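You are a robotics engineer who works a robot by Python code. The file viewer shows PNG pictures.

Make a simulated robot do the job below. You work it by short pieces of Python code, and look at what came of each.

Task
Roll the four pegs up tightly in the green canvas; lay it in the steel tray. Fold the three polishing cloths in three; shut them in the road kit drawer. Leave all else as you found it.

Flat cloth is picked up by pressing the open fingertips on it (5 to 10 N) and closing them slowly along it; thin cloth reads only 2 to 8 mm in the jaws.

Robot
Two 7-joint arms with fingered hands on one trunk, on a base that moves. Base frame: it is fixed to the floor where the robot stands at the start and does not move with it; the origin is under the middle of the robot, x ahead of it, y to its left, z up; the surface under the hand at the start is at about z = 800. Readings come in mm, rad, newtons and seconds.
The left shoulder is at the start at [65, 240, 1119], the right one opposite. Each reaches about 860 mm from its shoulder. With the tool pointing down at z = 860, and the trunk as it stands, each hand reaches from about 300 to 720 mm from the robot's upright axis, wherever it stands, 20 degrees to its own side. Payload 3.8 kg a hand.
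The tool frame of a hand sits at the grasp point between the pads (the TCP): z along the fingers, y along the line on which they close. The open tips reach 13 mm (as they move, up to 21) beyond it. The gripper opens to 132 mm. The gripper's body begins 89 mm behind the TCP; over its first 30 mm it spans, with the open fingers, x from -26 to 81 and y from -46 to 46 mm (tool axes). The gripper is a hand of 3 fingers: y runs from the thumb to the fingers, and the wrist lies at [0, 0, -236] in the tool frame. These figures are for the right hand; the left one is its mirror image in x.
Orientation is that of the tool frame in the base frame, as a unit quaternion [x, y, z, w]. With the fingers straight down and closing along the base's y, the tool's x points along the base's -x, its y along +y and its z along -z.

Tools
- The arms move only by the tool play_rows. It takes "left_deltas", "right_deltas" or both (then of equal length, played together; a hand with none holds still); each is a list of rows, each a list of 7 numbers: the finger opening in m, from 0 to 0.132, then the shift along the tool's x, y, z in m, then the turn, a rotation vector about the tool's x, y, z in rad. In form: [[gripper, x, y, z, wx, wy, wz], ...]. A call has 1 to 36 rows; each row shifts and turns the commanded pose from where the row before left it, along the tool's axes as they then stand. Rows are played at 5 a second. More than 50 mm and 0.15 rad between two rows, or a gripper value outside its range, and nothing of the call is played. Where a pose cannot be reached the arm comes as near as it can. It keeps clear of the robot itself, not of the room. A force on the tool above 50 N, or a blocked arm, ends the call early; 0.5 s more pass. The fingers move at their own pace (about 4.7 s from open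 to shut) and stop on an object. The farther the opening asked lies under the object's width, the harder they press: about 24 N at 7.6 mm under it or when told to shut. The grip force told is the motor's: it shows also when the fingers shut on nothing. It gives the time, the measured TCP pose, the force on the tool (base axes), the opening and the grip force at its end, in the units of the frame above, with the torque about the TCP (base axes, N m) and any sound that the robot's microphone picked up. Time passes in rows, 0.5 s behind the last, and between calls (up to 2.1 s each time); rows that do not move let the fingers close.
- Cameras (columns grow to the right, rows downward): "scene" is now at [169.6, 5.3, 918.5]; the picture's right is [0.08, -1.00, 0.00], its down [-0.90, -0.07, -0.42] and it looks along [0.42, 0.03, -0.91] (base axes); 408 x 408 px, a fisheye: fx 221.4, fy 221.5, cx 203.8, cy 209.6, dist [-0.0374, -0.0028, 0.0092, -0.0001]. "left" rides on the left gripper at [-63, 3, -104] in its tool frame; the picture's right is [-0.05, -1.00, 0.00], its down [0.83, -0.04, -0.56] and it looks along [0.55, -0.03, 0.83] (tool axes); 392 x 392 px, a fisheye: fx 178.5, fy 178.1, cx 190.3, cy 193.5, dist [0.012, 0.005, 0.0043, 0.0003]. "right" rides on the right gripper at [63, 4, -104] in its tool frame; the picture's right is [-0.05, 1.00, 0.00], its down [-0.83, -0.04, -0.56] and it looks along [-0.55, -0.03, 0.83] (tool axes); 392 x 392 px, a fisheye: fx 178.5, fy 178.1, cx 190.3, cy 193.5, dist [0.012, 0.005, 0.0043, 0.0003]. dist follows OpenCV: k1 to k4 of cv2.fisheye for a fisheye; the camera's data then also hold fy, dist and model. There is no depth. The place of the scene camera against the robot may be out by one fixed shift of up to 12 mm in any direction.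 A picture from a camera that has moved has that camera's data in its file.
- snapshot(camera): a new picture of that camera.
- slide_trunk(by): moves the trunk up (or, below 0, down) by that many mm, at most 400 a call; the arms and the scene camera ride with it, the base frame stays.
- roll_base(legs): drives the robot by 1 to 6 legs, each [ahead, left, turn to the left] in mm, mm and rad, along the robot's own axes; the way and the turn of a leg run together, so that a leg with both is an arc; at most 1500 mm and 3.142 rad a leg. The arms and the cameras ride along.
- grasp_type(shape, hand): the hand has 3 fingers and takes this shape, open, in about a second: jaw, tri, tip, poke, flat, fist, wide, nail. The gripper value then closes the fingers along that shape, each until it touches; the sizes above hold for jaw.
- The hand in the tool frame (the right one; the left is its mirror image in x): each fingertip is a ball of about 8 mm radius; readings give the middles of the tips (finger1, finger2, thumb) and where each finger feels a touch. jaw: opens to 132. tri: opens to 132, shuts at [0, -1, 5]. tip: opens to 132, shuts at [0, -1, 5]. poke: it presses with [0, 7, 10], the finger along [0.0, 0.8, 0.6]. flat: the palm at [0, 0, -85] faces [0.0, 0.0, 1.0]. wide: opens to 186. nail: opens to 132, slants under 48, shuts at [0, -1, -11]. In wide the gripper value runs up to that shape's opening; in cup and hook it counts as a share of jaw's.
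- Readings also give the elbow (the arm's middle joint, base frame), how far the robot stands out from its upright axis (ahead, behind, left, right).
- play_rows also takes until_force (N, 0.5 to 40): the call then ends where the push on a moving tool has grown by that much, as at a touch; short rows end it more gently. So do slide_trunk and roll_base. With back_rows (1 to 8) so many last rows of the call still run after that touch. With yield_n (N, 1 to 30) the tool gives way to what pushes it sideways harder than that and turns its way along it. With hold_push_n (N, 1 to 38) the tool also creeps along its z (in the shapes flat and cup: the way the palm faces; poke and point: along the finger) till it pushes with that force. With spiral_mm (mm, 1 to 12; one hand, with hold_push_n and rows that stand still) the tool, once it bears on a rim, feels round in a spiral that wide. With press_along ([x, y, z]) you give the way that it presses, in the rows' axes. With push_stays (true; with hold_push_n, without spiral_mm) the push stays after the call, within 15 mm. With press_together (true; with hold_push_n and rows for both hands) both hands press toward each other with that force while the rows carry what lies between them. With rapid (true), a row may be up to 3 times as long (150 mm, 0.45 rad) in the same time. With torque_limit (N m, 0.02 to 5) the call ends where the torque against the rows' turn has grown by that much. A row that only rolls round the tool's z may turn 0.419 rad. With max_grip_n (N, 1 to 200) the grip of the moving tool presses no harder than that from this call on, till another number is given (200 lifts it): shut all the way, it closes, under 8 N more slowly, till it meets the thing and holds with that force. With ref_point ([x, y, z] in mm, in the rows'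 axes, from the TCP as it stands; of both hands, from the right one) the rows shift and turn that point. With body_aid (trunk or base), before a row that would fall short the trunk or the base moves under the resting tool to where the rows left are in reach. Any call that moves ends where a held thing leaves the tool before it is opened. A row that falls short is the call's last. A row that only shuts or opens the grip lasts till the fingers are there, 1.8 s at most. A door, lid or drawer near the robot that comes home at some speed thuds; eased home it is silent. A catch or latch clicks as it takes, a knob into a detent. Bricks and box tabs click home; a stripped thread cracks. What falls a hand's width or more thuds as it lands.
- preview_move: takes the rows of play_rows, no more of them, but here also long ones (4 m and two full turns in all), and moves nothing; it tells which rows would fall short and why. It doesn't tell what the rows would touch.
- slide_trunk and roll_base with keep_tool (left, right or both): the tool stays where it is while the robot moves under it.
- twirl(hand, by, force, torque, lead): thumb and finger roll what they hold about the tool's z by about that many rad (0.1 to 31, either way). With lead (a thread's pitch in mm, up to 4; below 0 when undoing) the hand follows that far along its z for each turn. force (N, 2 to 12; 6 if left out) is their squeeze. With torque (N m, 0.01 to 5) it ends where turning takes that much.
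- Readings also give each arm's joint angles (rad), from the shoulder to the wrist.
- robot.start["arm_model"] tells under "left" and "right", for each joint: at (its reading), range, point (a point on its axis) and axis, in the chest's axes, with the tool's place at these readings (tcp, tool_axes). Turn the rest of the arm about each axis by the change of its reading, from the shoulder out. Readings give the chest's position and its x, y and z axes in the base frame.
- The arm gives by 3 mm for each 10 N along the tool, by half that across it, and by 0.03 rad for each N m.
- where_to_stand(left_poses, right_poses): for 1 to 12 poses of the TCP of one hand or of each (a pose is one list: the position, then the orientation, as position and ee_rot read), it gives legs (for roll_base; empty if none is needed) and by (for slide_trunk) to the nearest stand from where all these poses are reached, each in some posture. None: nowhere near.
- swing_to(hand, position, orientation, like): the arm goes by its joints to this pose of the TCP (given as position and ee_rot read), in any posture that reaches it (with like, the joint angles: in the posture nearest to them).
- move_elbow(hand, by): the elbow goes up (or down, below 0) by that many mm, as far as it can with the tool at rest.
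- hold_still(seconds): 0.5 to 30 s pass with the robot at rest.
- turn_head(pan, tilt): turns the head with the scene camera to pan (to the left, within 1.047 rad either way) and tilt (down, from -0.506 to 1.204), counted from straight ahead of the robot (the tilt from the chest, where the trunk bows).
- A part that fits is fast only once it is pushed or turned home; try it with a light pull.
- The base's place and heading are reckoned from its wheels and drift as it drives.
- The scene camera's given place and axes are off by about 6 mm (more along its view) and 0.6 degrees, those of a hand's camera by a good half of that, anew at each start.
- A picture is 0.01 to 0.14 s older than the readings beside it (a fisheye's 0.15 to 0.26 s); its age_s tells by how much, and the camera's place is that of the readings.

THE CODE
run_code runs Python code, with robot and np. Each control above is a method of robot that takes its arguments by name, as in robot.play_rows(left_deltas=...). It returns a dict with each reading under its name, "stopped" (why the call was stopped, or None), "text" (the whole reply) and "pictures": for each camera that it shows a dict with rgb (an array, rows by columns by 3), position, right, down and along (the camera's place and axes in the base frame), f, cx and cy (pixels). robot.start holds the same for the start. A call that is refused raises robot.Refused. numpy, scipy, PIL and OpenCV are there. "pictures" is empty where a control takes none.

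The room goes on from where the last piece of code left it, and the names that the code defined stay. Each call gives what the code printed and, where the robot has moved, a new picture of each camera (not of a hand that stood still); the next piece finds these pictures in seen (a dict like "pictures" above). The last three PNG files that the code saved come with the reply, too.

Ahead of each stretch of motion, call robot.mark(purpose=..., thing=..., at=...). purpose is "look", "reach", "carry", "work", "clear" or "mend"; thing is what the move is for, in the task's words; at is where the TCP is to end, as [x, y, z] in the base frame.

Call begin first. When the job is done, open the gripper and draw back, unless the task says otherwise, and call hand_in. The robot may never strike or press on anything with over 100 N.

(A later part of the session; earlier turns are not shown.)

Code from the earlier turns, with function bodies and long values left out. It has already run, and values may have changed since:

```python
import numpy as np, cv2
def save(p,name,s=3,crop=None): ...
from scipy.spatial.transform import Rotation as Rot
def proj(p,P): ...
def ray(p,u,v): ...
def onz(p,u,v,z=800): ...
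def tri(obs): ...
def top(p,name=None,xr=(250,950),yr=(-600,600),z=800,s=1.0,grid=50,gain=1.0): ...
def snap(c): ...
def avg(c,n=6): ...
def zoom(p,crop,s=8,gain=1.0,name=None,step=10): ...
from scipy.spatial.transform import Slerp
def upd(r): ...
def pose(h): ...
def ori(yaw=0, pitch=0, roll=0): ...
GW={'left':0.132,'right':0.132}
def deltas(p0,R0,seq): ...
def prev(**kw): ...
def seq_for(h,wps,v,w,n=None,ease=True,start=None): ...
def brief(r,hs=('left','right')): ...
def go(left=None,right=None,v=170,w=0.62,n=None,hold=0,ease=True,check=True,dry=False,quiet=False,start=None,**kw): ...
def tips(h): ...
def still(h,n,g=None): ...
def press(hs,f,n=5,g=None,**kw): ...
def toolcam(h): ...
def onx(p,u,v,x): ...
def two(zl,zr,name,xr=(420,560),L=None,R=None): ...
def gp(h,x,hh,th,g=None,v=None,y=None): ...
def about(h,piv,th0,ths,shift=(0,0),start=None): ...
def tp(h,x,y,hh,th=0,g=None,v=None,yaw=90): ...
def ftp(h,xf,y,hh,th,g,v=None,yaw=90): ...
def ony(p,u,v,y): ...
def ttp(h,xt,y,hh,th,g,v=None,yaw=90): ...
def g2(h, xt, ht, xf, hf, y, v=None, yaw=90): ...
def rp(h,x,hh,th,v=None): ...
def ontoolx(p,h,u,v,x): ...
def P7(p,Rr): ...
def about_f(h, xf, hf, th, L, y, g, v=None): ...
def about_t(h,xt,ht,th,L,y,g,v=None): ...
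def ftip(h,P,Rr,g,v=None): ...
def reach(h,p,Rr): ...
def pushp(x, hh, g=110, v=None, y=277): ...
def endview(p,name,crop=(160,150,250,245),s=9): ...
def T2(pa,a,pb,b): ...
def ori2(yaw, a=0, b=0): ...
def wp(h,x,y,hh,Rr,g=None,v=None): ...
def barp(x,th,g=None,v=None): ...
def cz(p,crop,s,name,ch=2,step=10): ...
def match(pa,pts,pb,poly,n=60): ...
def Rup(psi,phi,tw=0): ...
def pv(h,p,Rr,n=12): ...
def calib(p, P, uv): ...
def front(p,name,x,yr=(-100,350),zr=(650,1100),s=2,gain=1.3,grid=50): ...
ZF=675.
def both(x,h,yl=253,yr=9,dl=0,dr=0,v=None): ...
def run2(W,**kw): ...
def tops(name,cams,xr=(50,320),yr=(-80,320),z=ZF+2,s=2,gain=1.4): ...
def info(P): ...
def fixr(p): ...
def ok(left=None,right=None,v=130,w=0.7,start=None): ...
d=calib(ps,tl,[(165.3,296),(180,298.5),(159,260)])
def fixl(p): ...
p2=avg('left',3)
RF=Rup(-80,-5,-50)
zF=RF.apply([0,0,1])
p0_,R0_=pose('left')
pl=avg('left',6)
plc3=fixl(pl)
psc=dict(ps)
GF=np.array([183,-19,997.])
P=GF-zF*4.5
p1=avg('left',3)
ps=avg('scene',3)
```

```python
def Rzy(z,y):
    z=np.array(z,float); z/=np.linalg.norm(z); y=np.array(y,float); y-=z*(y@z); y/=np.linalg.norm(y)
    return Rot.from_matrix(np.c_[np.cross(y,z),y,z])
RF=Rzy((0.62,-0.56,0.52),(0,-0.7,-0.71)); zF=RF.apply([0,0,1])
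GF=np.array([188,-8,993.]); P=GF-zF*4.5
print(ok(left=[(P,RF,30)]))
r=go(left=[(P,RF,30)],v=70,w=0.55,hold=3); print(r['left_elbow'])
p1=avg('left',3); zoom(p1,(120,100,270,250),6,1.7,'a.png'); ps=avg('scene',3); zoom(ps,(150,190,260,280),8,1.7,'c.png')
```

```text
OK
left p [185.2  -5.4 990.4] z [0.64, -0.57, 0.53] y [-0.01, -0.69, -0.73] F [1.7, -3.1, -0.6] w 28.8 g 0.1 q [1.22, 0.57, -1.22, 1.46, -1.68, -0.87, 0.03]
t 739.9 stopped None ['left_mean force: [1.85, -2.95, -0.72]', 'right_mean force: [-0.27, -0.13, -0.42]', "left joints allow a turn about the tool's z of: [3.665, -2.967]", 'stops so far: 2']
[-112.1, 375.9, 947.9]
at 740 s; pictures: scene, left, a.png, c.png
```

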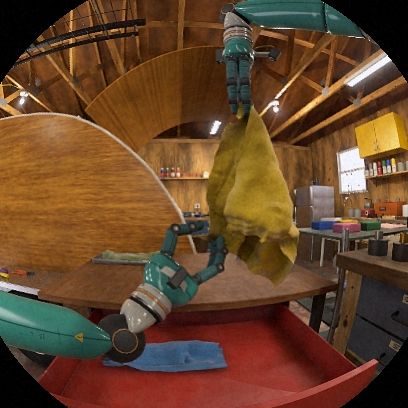

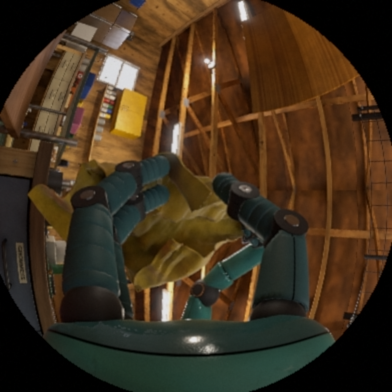

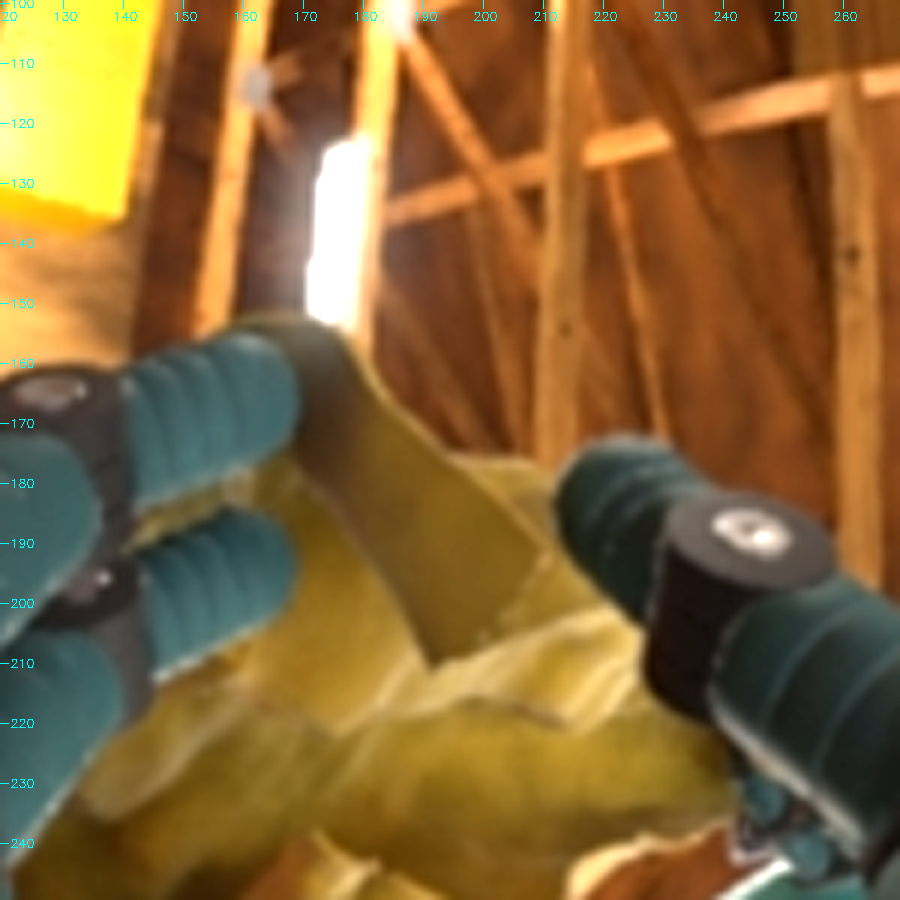

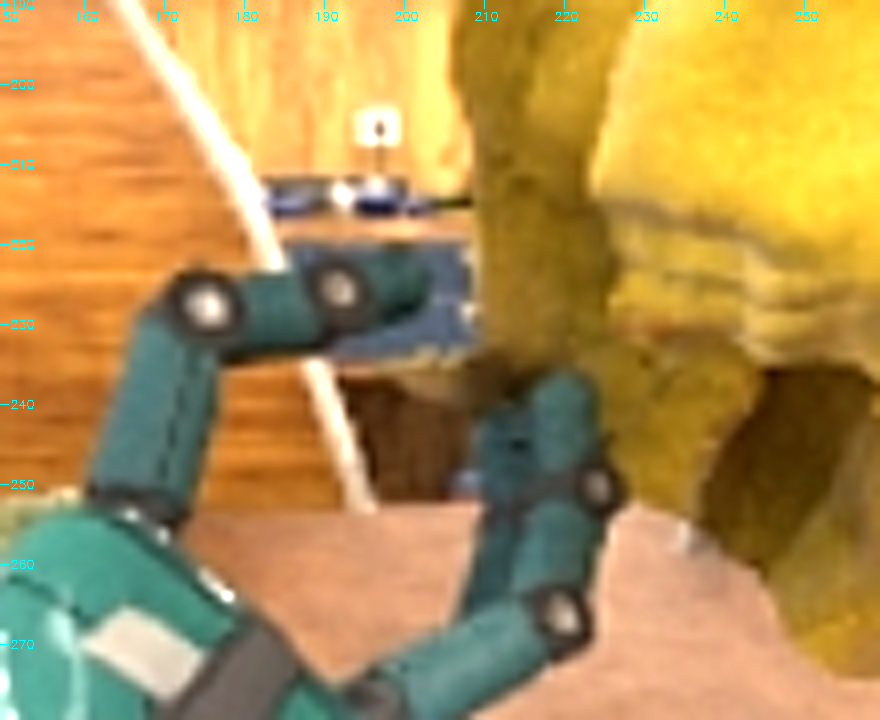

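```python
P2=P+np.array([0,-4,4.])
r=go(left=[(P2,RF,0)],n=2,hold=7,max_grip_n=22); GW['left']=0
p1=avg('left',3); zoom(p1,(120,100,270,250),6,1.7,'a.png'); ps=avg('scene',3); zoom(ps,(150,190,260,280),8,1.7,'c.png')
```

```text
left p [184.9  -9.3 995. ] z [0.63, -0.57, 0.52] y [-0.02, -0.69, -0.73] F [1.8, -2.9, -0.9] w 0.0 g 22.3 q [1.23, 0.57, -1.22, 1.46, -1.67, -0.86, 0.03]
t 742.0 stopped None ['left_mean force: [1.78, -2.95, -0.73]', 'right_mean force: [-0.29, -0.11, -0.45]', "left joints allow a turn about the tool's z of: [3.665, -2.967]", 'stops so far: 2']
at 742 s; pictures: scene, left, a.png, c.png
```

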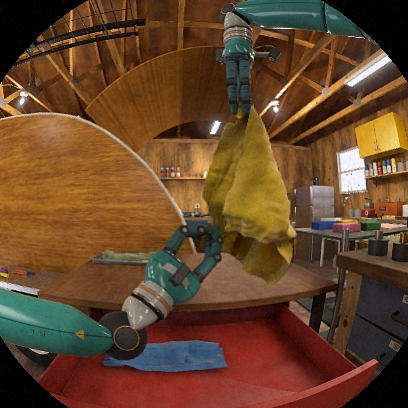

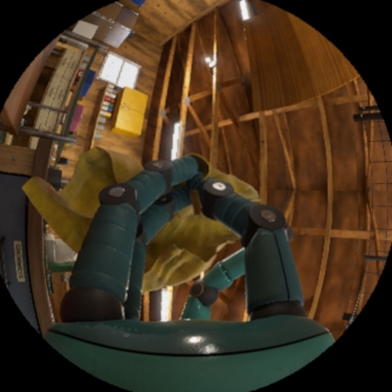

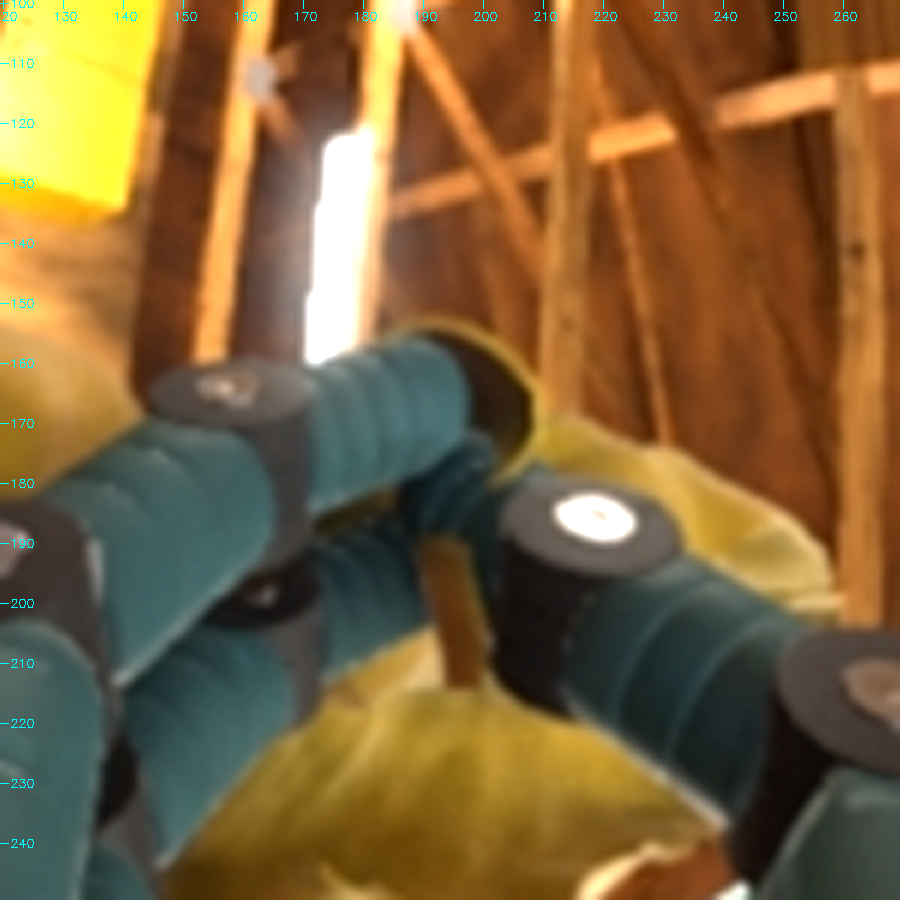

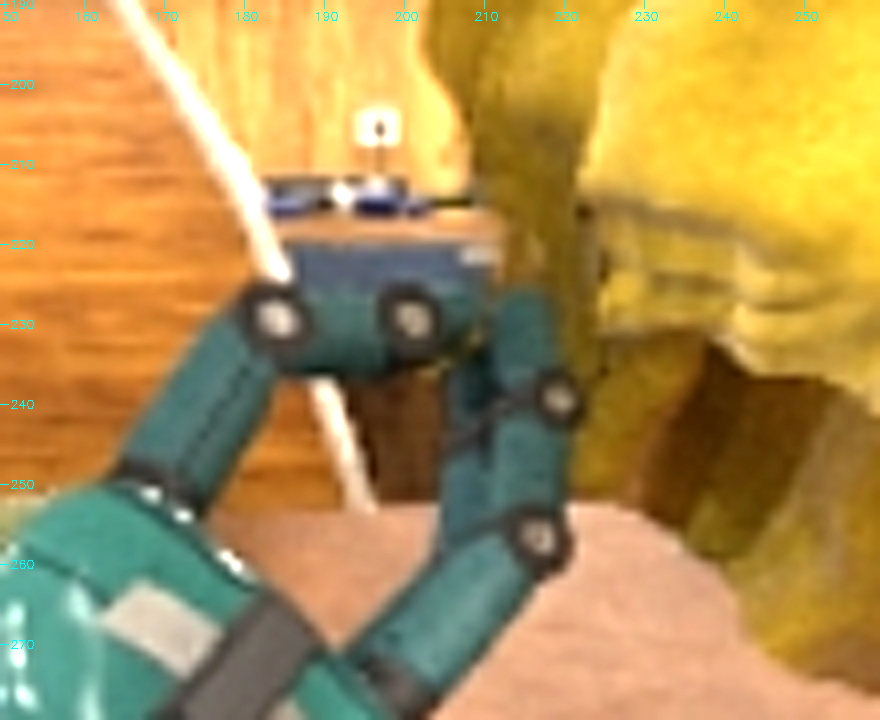

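```python
RL=ori(90,-25,-20); RR=ori(85,-25,12)
Rm=Slerp([0,1],Rot.concatenate([RF,RL]))(0.45)
L=[((175,85,1005),Rm,None),((160,160,1010),RL,None)]
Rw=[((150,-70,1150),ori(75,-15,4),None),((160,-68,1010),RR,None)]
n=max(seq_for('left',L,130,0.55),seq_for('right',Rw,130,0.55))
sl=seq_for('left',L,130,0.55,n); sr=seq_for('right',Rw,130,0.55,n)
print([int(np.linalg.norm(a[0]-b[0])) for a,b in zip(sl,sr)], ok(left=L,right=Rw))
robot.mark(purpose='work',thing='spread the yellow polishing cloth',at=[160,160,1010])
r=go(left=L,right=Rw,v=130,w=0.55,hold=2)
print(r['right_elbow'],r['left_elbow'])
r=upd(robot.turn_head(pan=0.0,tilt=0.45))
ps=avg('scene',3); pr2=avg('right',3); pl=avg('left',3); front(ps,'s.png',160,yr=(-180,270),gain=1.6); save(pr2,'r.png',2); save(pl,'l.png',2)
```

```text
[235, 228, 218, 211, 206, 202, 199, 198, 198, 200, 202, 206, 211, 216, 222, 226, 227] OK
left p [ 160.6  160.1 1009. ] z [0.4, -0.35, -0.85] y [-0.9, 0.0, -0.43] F [0.0, -1.9, -0.3] w 0.0 g 21.7 q [1.37, 0.76, -0.39, 1.76, -2.01, 1.7, 0.85]
right p [ 159.5  -67.7 1010. ] z [0.41, 0.21, -0.89] y [-0.91, 0.08, -0.41] F [-0.7, 0.3, -0.2] w 0.0 g 21.8 q [2.01, 1.17, -1.4, 1.82, 1.52, -1.16, -1.93]
t 747.5 stopped None ['left_mean force: [0.1, -1.99, -0.2]', 'right_mean force: [-0.51, 0.03, -0.23]', "left joints allow a turn about the tool's z of: [3.84, -2.269]", "right joints allow a turn about the tool's z of: [4.887, -1.047]", 'stops so far: 2']
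[-97.1, -370.0, 1221.0] [-90.0, 426.0, 1032.9]
at 749 s; pictures: scene, right, left, s.png, r.png, l.png
```

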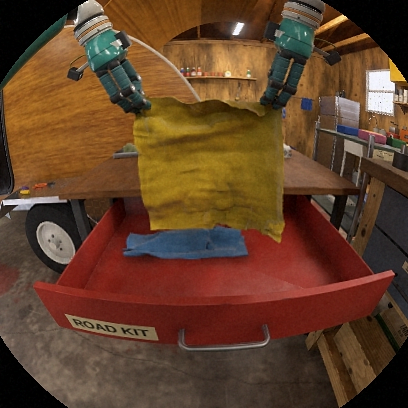

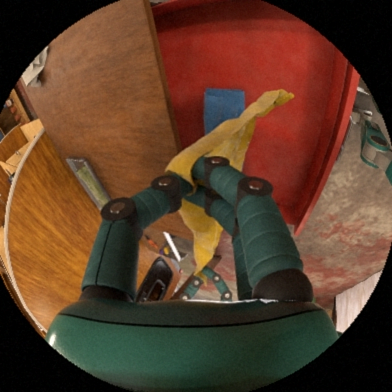

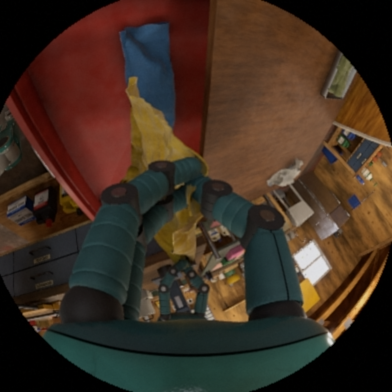

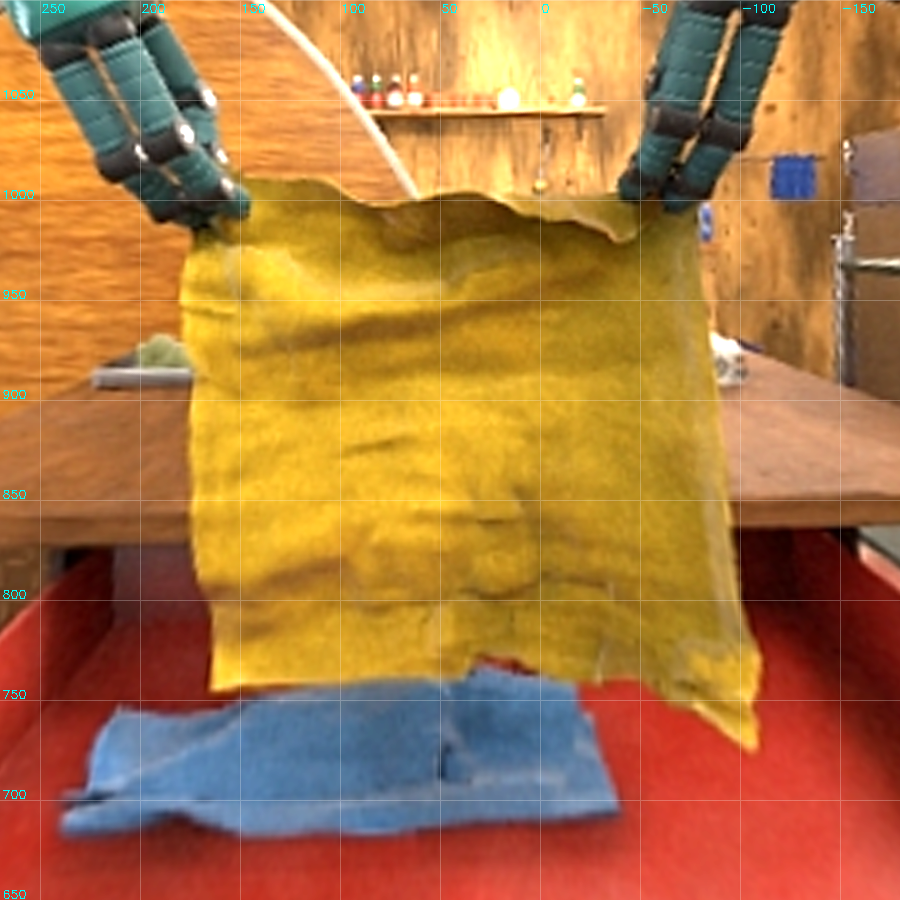

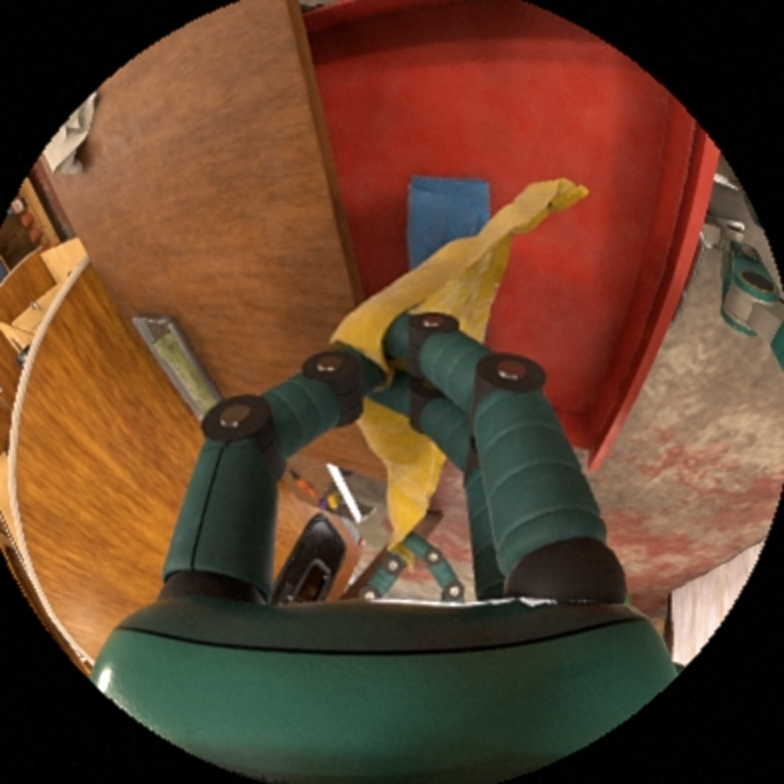

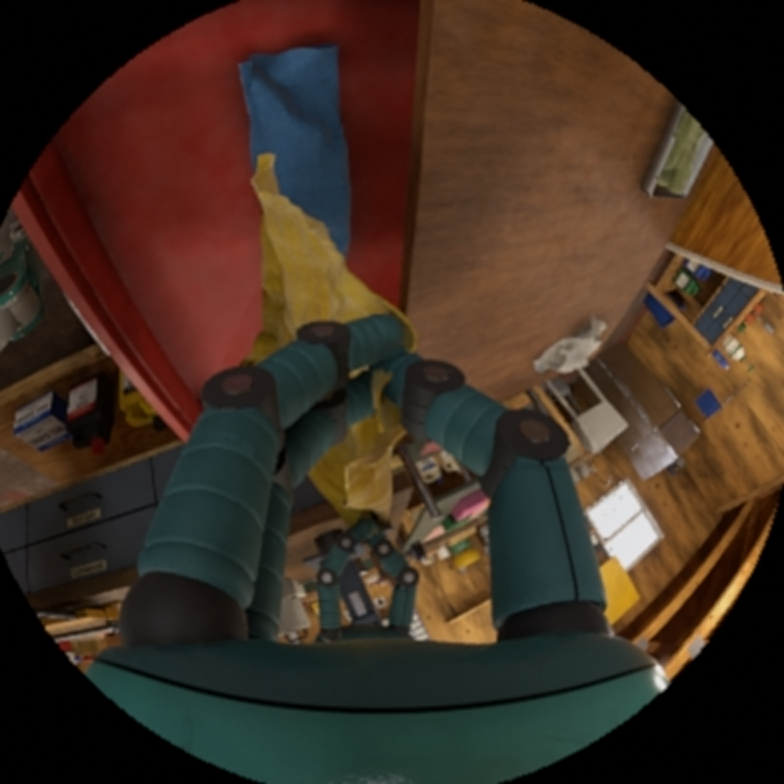

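```python
ps=avg('scene',4); pr2=avg('right',3); pl=avg('left',3)
psc=dict(ps); psc['position']=ps['position']+np.array([0,-6,1.])
print('right lower',T2(psc,(280,243),fixr(pr2),(294,96)))
print('left lower',T2(psc,(151,230),fixl(pl),(135,77)))
RL=ori(90,-28,-15); RR=ori(88,-28,3)
YL,YR=36,-198
def both(x,h,yl=None,yr=None,dl=0,dr=0,v=None):
    a=((x+dl,YL if yl is None else yl,ZF+h+3),RL,None); b=((x+dr,YR if yr is None else yr,ZF+h),RR,None)
    if v: a+= (v,); b+=(v,)
    return a,b
W=[both(155,300),both(158,255),both(110,220),both(52,168),both(78,166),both(150,95),both(162,70),both(95,31)]
print(ok(left=[w[0] for w in W],right=[w[1] for w in W]))
```

```text
right lower (array([ 74.1, -77.6, 784.6]), 3.3)
left lower (array([171.8, 160.9, 747.6]), 0.6)
OK
at 749 s; pictures: scene
```

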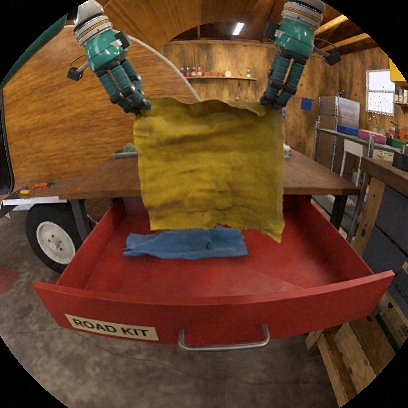

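```python
def setp(p):
    global RL,RR
    RL=ori(90,p,-15); RR=ori(88,p,5)
YL,YR=38,-196
setp(-15); W=[both(115,300)]
setp(-8); W+=[both(62,272),both(62,256)]
setp(0); W+=[both(115,220),both(174,172)]
setp(5); W2=[both(149,170),both(79,97),both(68,72)]
setp(22); W2+=[both(135,31)]
print(ok(left=[w[0] for w in W+W2],right=[w[1] for w in W+W2]))
robot.mark(purpose='carry',thing='yellow polishing cloth into the road kit drawer',at=[62,-196,945])
r=run2(W[:2],v=110,hold=2); print(r['right_elbow'],r['left_elbow'])
r=upd(robot.turn_head(pan=-0.25,tilt=0.6))
ps=avg('scene',3); pr2=avg('right',3); pl=avg('left',3); save(ps,'s.png',2); save(pr2,'r.png',2); save(pl,'l.png',2)
```

```text
left hand would fall short: row 24, 25 (row 24: the arm is stretched; short by 5.0 mm and 0.017 rad; the last pose is in reach with the trunk moved by -150.0 mm; with body_aid the robot looks for a pl
left p [ 61.5  37.7 949.6] z [0.13, -0.26, -0.96] y [-0.99, -0.0, -0.14] F [-0.1, -0.7, -0.1] w 0.0 g 21.9 q [1.54, 0.6, -0.75, 1.78, -1.86, 1.74, 1.31]
right p [  61.6 -196.5  947. ] z [0.14, 0.08, -0.99] y [-0.99, 0.04, -0.14] F [-0.4, 0.1, -0.5] w 0.0 g 22.3 q [1.91, 1.46, -1.46, 2.0, 1.71, -1.29, -2.13]
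t 752.2 stopped None ['left_mean force: [-0.05, -0.79, -0.16]', 'right_mean force: [-0.33, -0.03, -0.27]', "left joints allow a turn about the tool's z of: [4.363, -1.745]", "right joints allow a turn about the tool's z of: [5.061, -0.873]", 'stops so far: 2']
[-163.9, -441.9, 1212.8] [-58.1, 355.0, 1049.9]
at 754 s; pictures: scene, right, left, s.png, r.png, l.png
```

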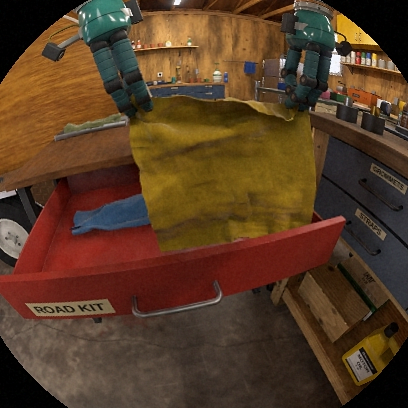

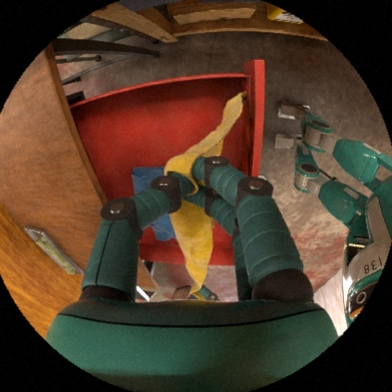

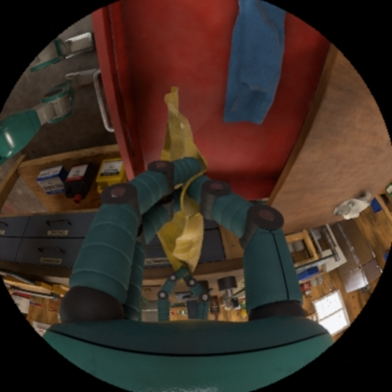

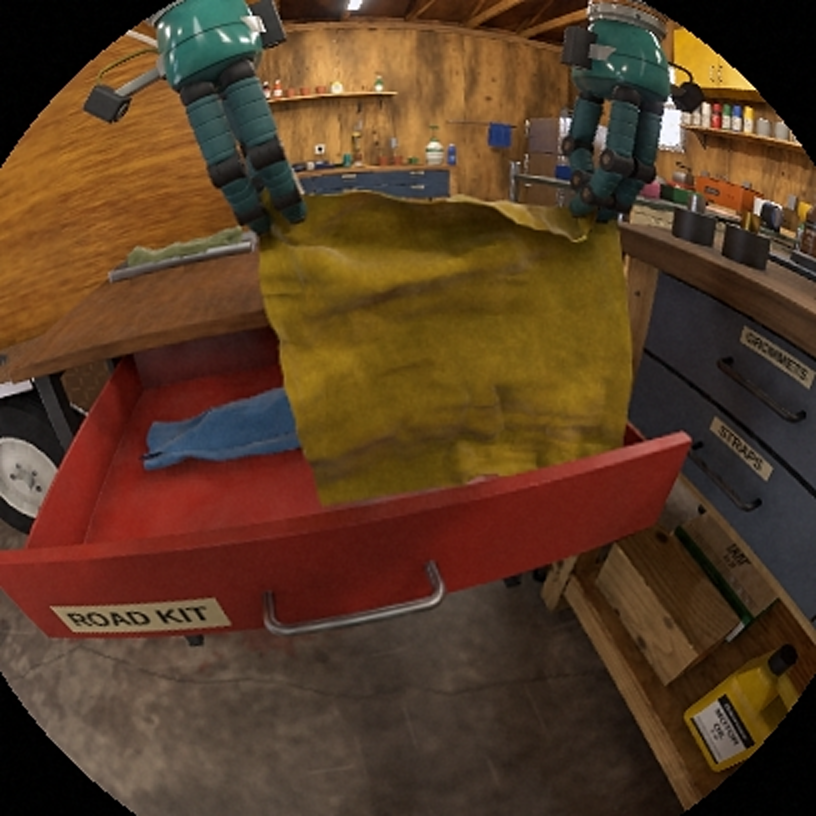

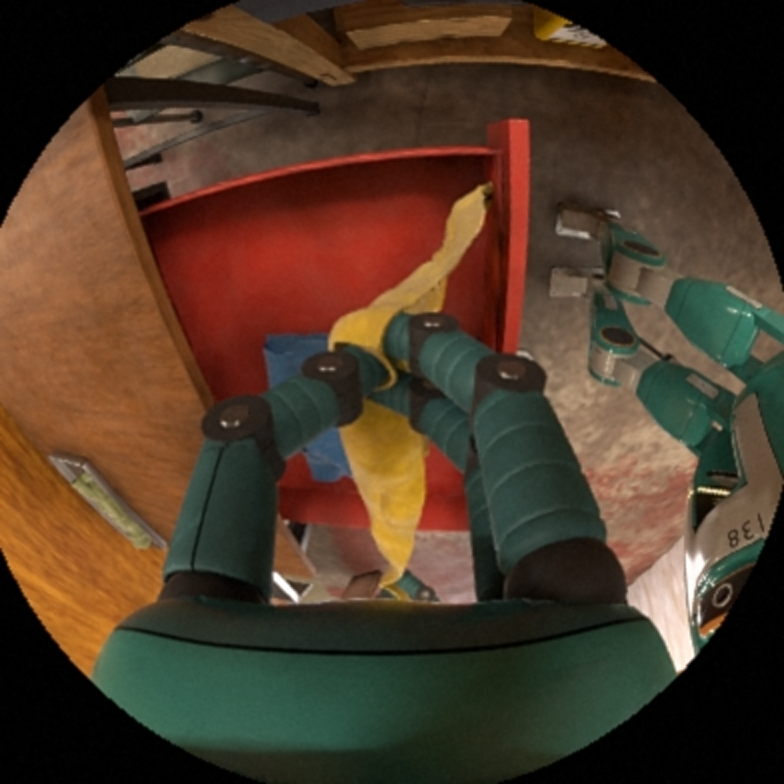

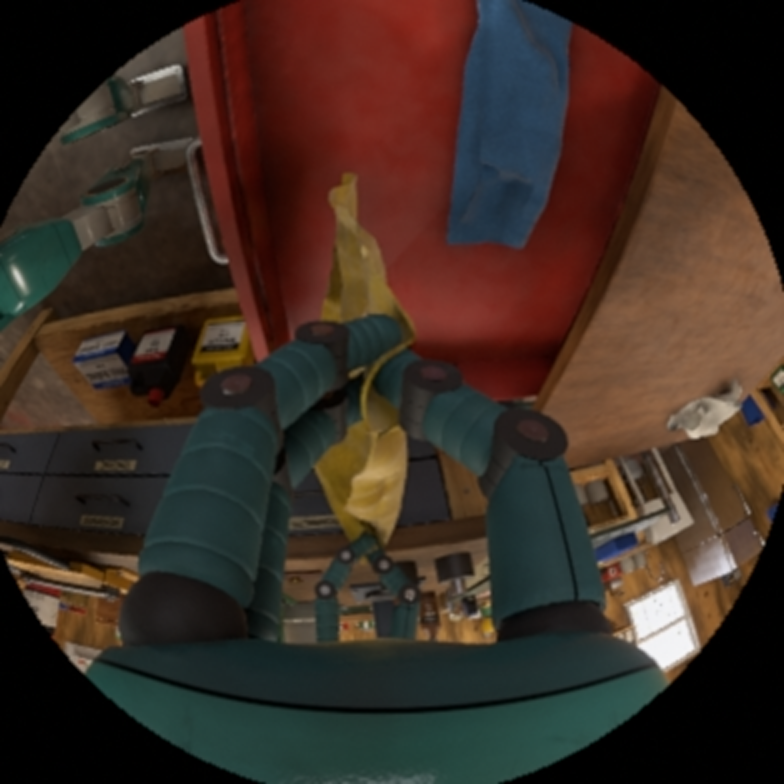

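```python
r=upd(robot.roll_base(legs=[[85,0,0]],keep_tool='both')); brief(r); print(r['robot x, y, heading'],r['right_elbow'],r['left_elbow'])
print(ok(left=[w[0] for w in W[2:]+W2],right=[w[1] for w in W[2:]+W2]))
robot.mark(purpose='work',thing='fold the yellow polishing cloth in three',at=[174,-196,847])
r=run2(W[2:],v=80,hold=2); print(r['right_elbow'],r['left_elbow'])
ps=avg('scene',3); pr2=avg('right',3); pl=avg('left',3); save(ps,'s.png',2); save(pr2,'r.png',2)
tops('a.png',[fixl(pl),fixr(pr2),ps],xr=(10,200),yr=(-270,90),z=ZF+3,s=2,gain=1.5)
```

```text
left p [ 60.6  38.9 949.6] z [0.14, -0.26, -0.96] y [-0.99, -0.0, -0.14] F [0.0, -0.6, -0.3] w 0.0 g 22.3 q [1.49, 0.6, -0.75, 2.09, -1.84, 1.81, 1.57]
right p [  61.  -195.8  946.5] z [0.14, 0.08, -0.99] y [-0.99, 0.04, -0.14] F [-0.3, -0.2, -0.4] w 0.0 g 22.5 q [1.88, 1.63, -1.42, 2.33, 1.69, -1.28, -1.97]
t 756.3 stopped None ['stops so far: 2']
[-342.6, 43.7, 0.021] [-128.0, -468.0, 1219.0] [20.1, 363.9, 1037.0]
OK
left p [174.1  37.5 850.1] z [0.0, -0.26, -0.97] y [-1.0, -0.0, -0.0] F [0.1, -0.3, -0.4] w 0.0 g 21.8 q [1.47, 0.55, -0.89, 1.51, -1.84, 1.56, 1.12]
right p [ 173.9 -196.1  846.5] z [-0.0, 0.08, -1.0] y [-1.0, 0.03, 0.0] F [-0.1, -0.2, -0.2] w 0.0 g 21.6 q [1.74, 1.27, -1.52, 1.73, 1.71, -1.23, -2.27]
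t 759.5 stopped None ['left_mean force: [-0.11, -0.13, -0.16]', 'right_mean force: [-0.18, -0.18, -0.3]', "left joints allow a turn about the tool's z of: [4.014, -2.094]", "right joints allow a turn about the tool's z of: [5.236, -0.698]", 'stops so far: 2']
[-36.1, -412.2, 1163.2] [19.1, 348.1, 1022.0]
at 760 s; pictures: scene, right, left, s.png, r.png, a.png
```

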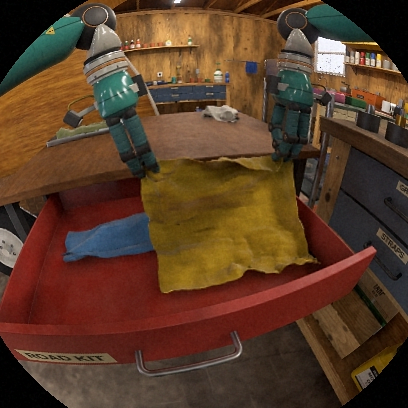

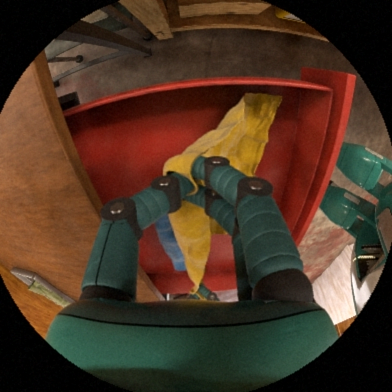

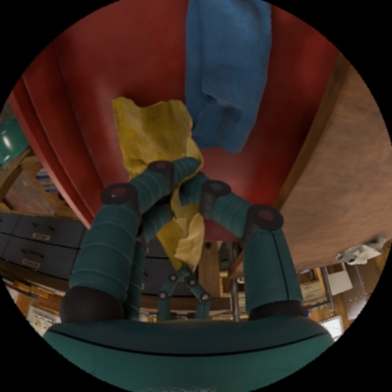

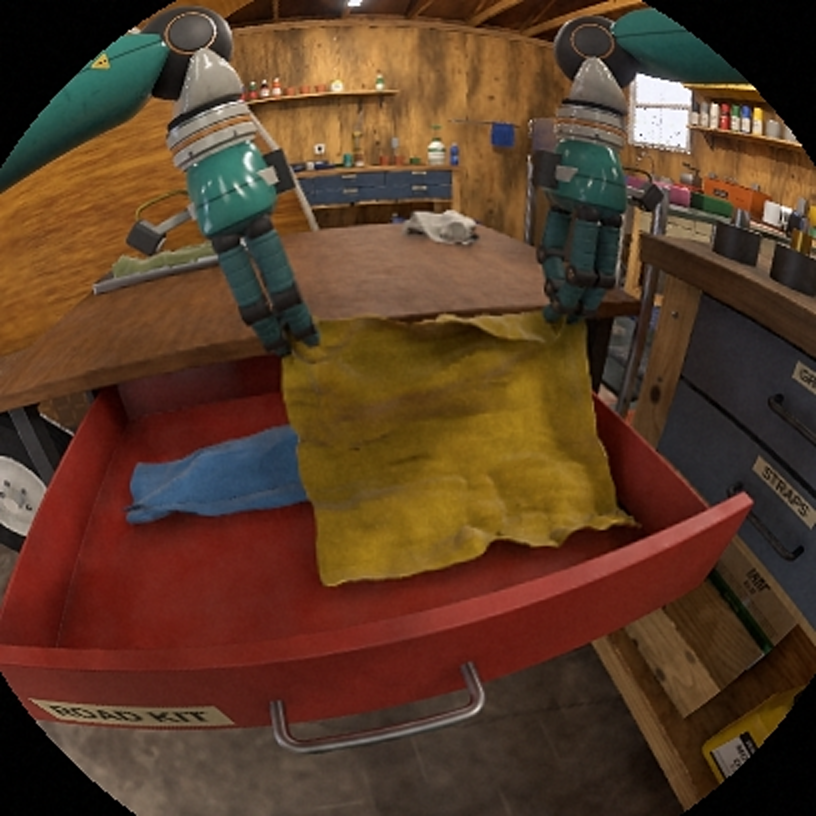

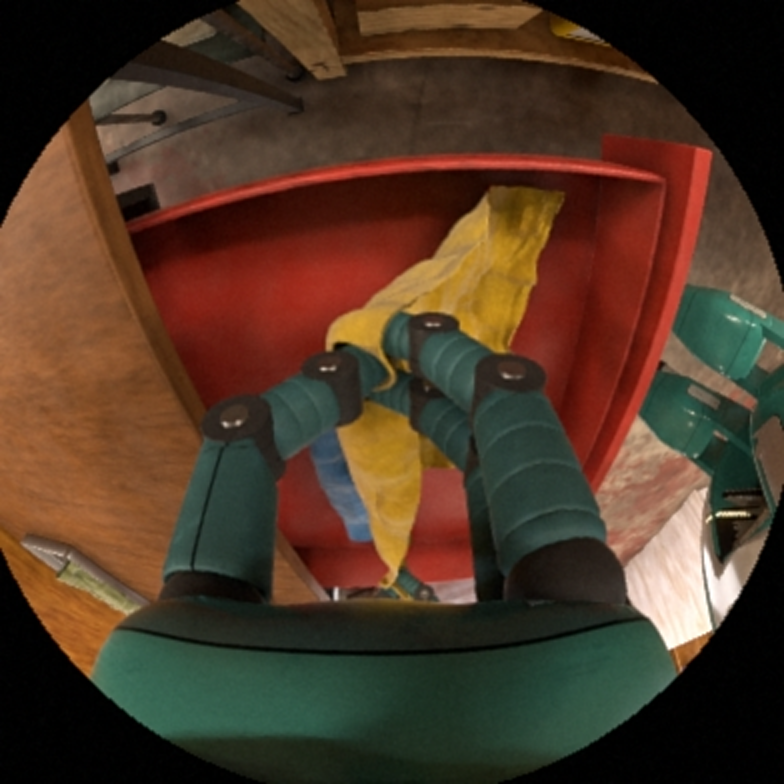

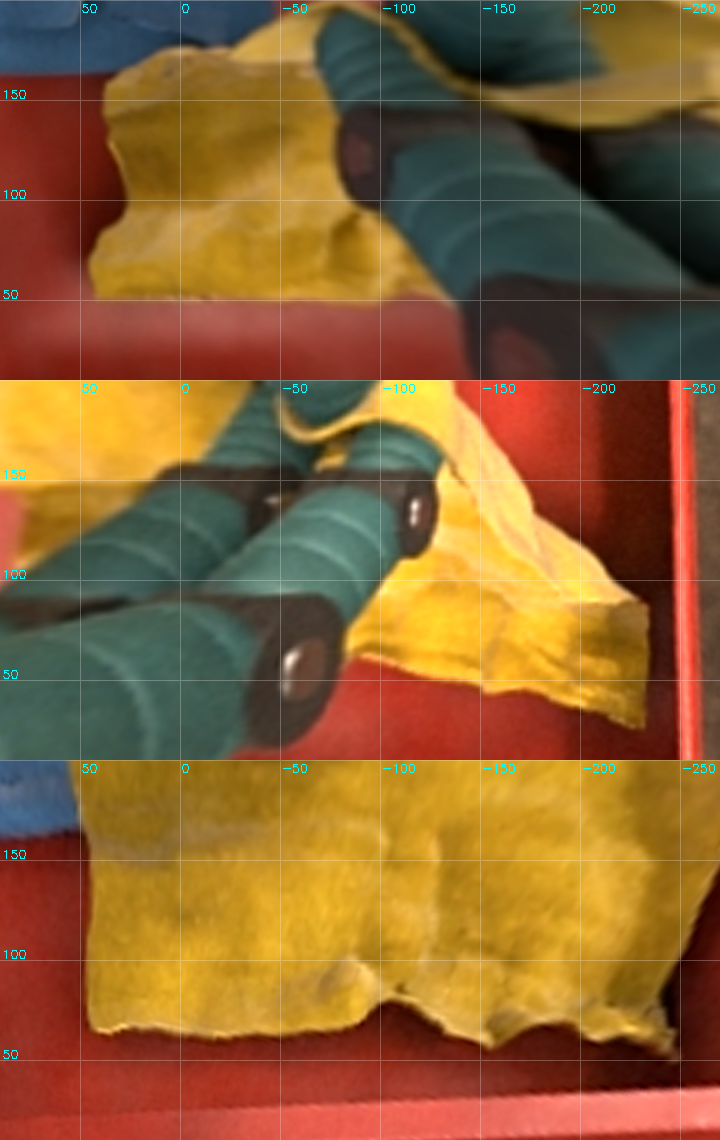

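```python
def lr(xl,hl,xr,hr,yl=None,yr=None):
    return ((xl,YL if yl is None else yl,ZF+hl+3),RL,None),((xr,YR if yr is None else yr,ZF+hr),RR,None)
setp(3); W=[lr(146,178,142,152,yr=-198),lr(68,102,54,90,yr=-198)]
r=run2(W,v=70,hold=2); print(r['right_elbow'],r['left_elbow'])
ps=avg('scene',3); pr2=avg('right',3); pl=avg('left',3); save(pl,'l.png',2); save(pr2,'r.png',2)
tops('a.png',[fixl(pl),fixr(pr2)],xr=(10,200),yr=(-270,90),z=ZF+6,s=2,gain=1.5)
```

```text
left p [ 68.1  38.1 780.4] z [-0.06, -0.26, -0.96] y [-1.0, 0.01, 0.06] F [0.0, 0.1, -0.4] w 0.0 g 21.7 q [1.27, 0.59, -0.98, 1.84, -1.94, 1.52, 1.34]
right p [  54.5 -196.9  765.5] z [-0.05, 0.09, -0.99] y [-1.0, 0.03, 0.05] F [0.0, -0.1, -0.3] w 0.0 g 21.8 q [1.57, 1.38, -1.61, 2.1, 1.48, -1.04, -2.02]
t 763.1 stopped None ['left_mean force: [0.0, 0.02, -0.42]', 'right_mean force: [-0.2, -0.14, -0.44]', "left joints allow a turn about the tool's z of: [4.363, -1.92]", "right joints allow a turn about the tool's z of: [5.061, -0.873]", 'stops so far: 2']
[-71.0, -446.0, 1139.9] [-14.9, 380.2, 965.9]
at 763 s; pictures: scene, right, left, l.png, r.png, a.png
```

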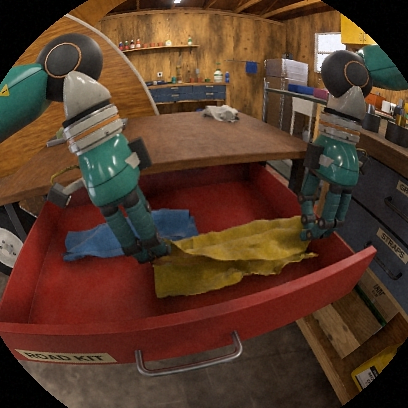

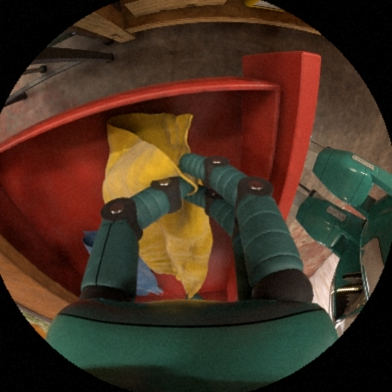

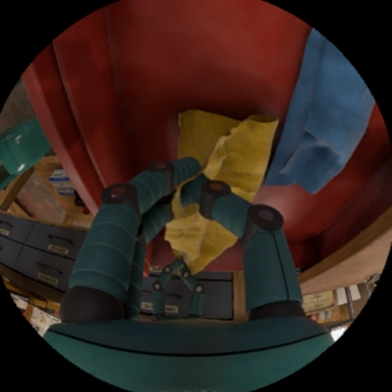

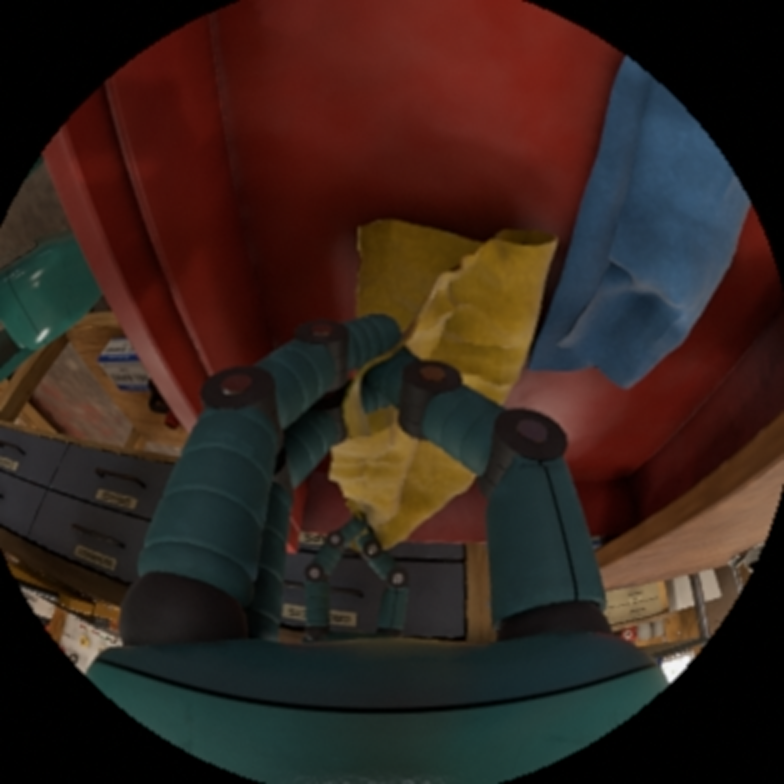

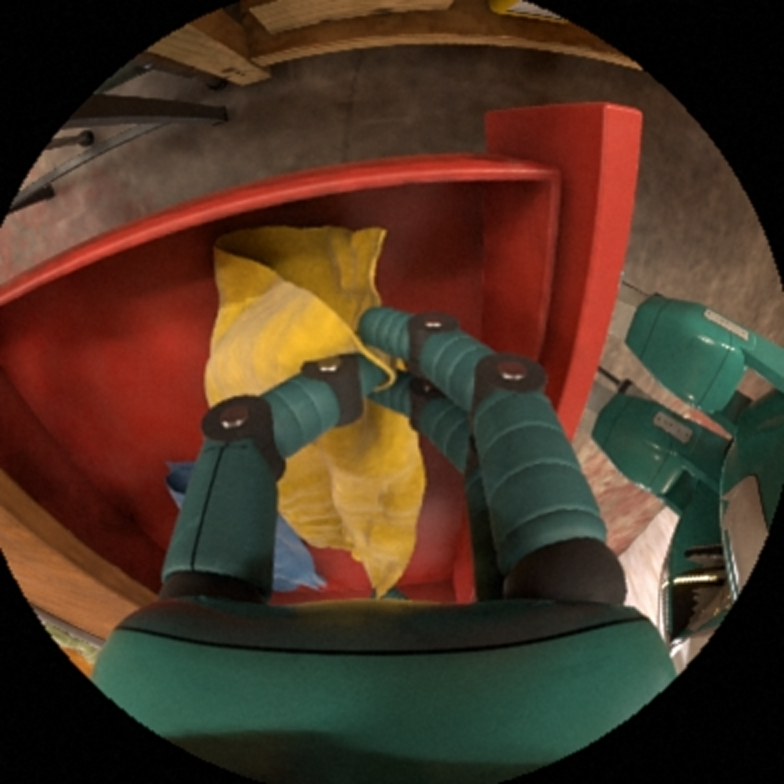

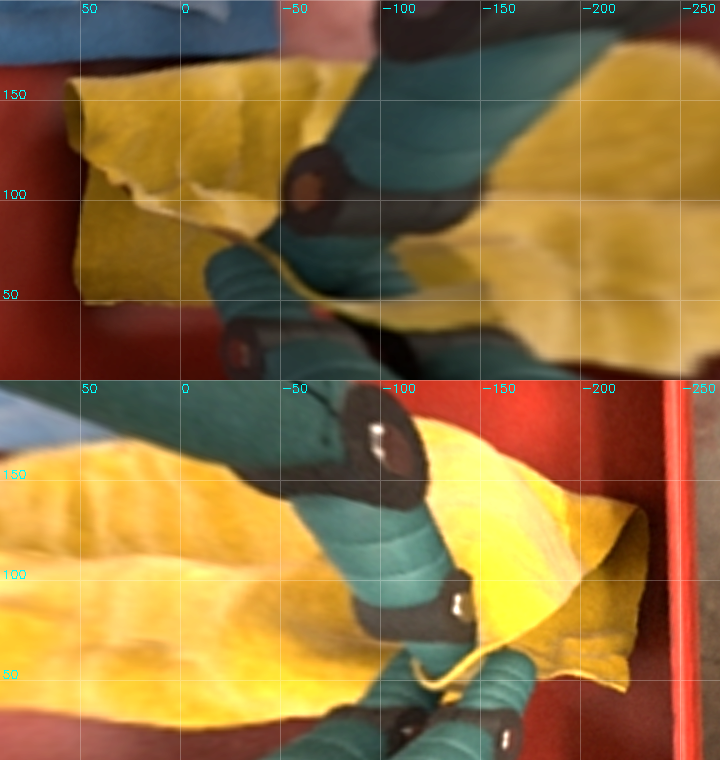

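```python
YL,YR=42,-199
r=run2([lr(60,160,50,124)],v=60,hold=2)
ps=avg('scene',3); pr2=avg('right',3); pl=avg('left',3); save(pl,'l.png',2); save(pr2,'r.png',2)
tops('a.png',[fixl(pl),fixr(pr2)],xr=(10,200),yr=(-270,90),z=ZF+6,s=2,gain=1.5)
```

```text
left p [ 59.4  41.5 837.4] z [-0.05, -0.26, -0.96] y [-1.0, -0.0, 0.05] F [-0.2, -0.4, -0.4] w 0.0 g 22.3 q [1.34, 0.62, -0.91, 1.94, -1.85, 1.61, 1.43]
right p [  50.2 -199.5  799.5] z [-0.05, 0.09, -0.99] y [-1.0, 0.03, 0.05] F [0.1, 0.0, -0.2] w 0.0 g 21.7 q [1.62, 1.44, -1.57, 2.15, 1.53, -1.1, -2.02]
t 765.0 stopped None ['left_mean force: [-0.09, -0.44, -0.64]', 'right_mean force: [-0.1, 0.17, -0.15]', "left joints allow a turn about the tool's z of: [4.363, -1.745]", "right joints allow a turn about the tool's z of: [4.887, -0.873]", 'stops so far: 2']
at 765 s; pictures: scene, right, left, l.png, r.png, a.png
```

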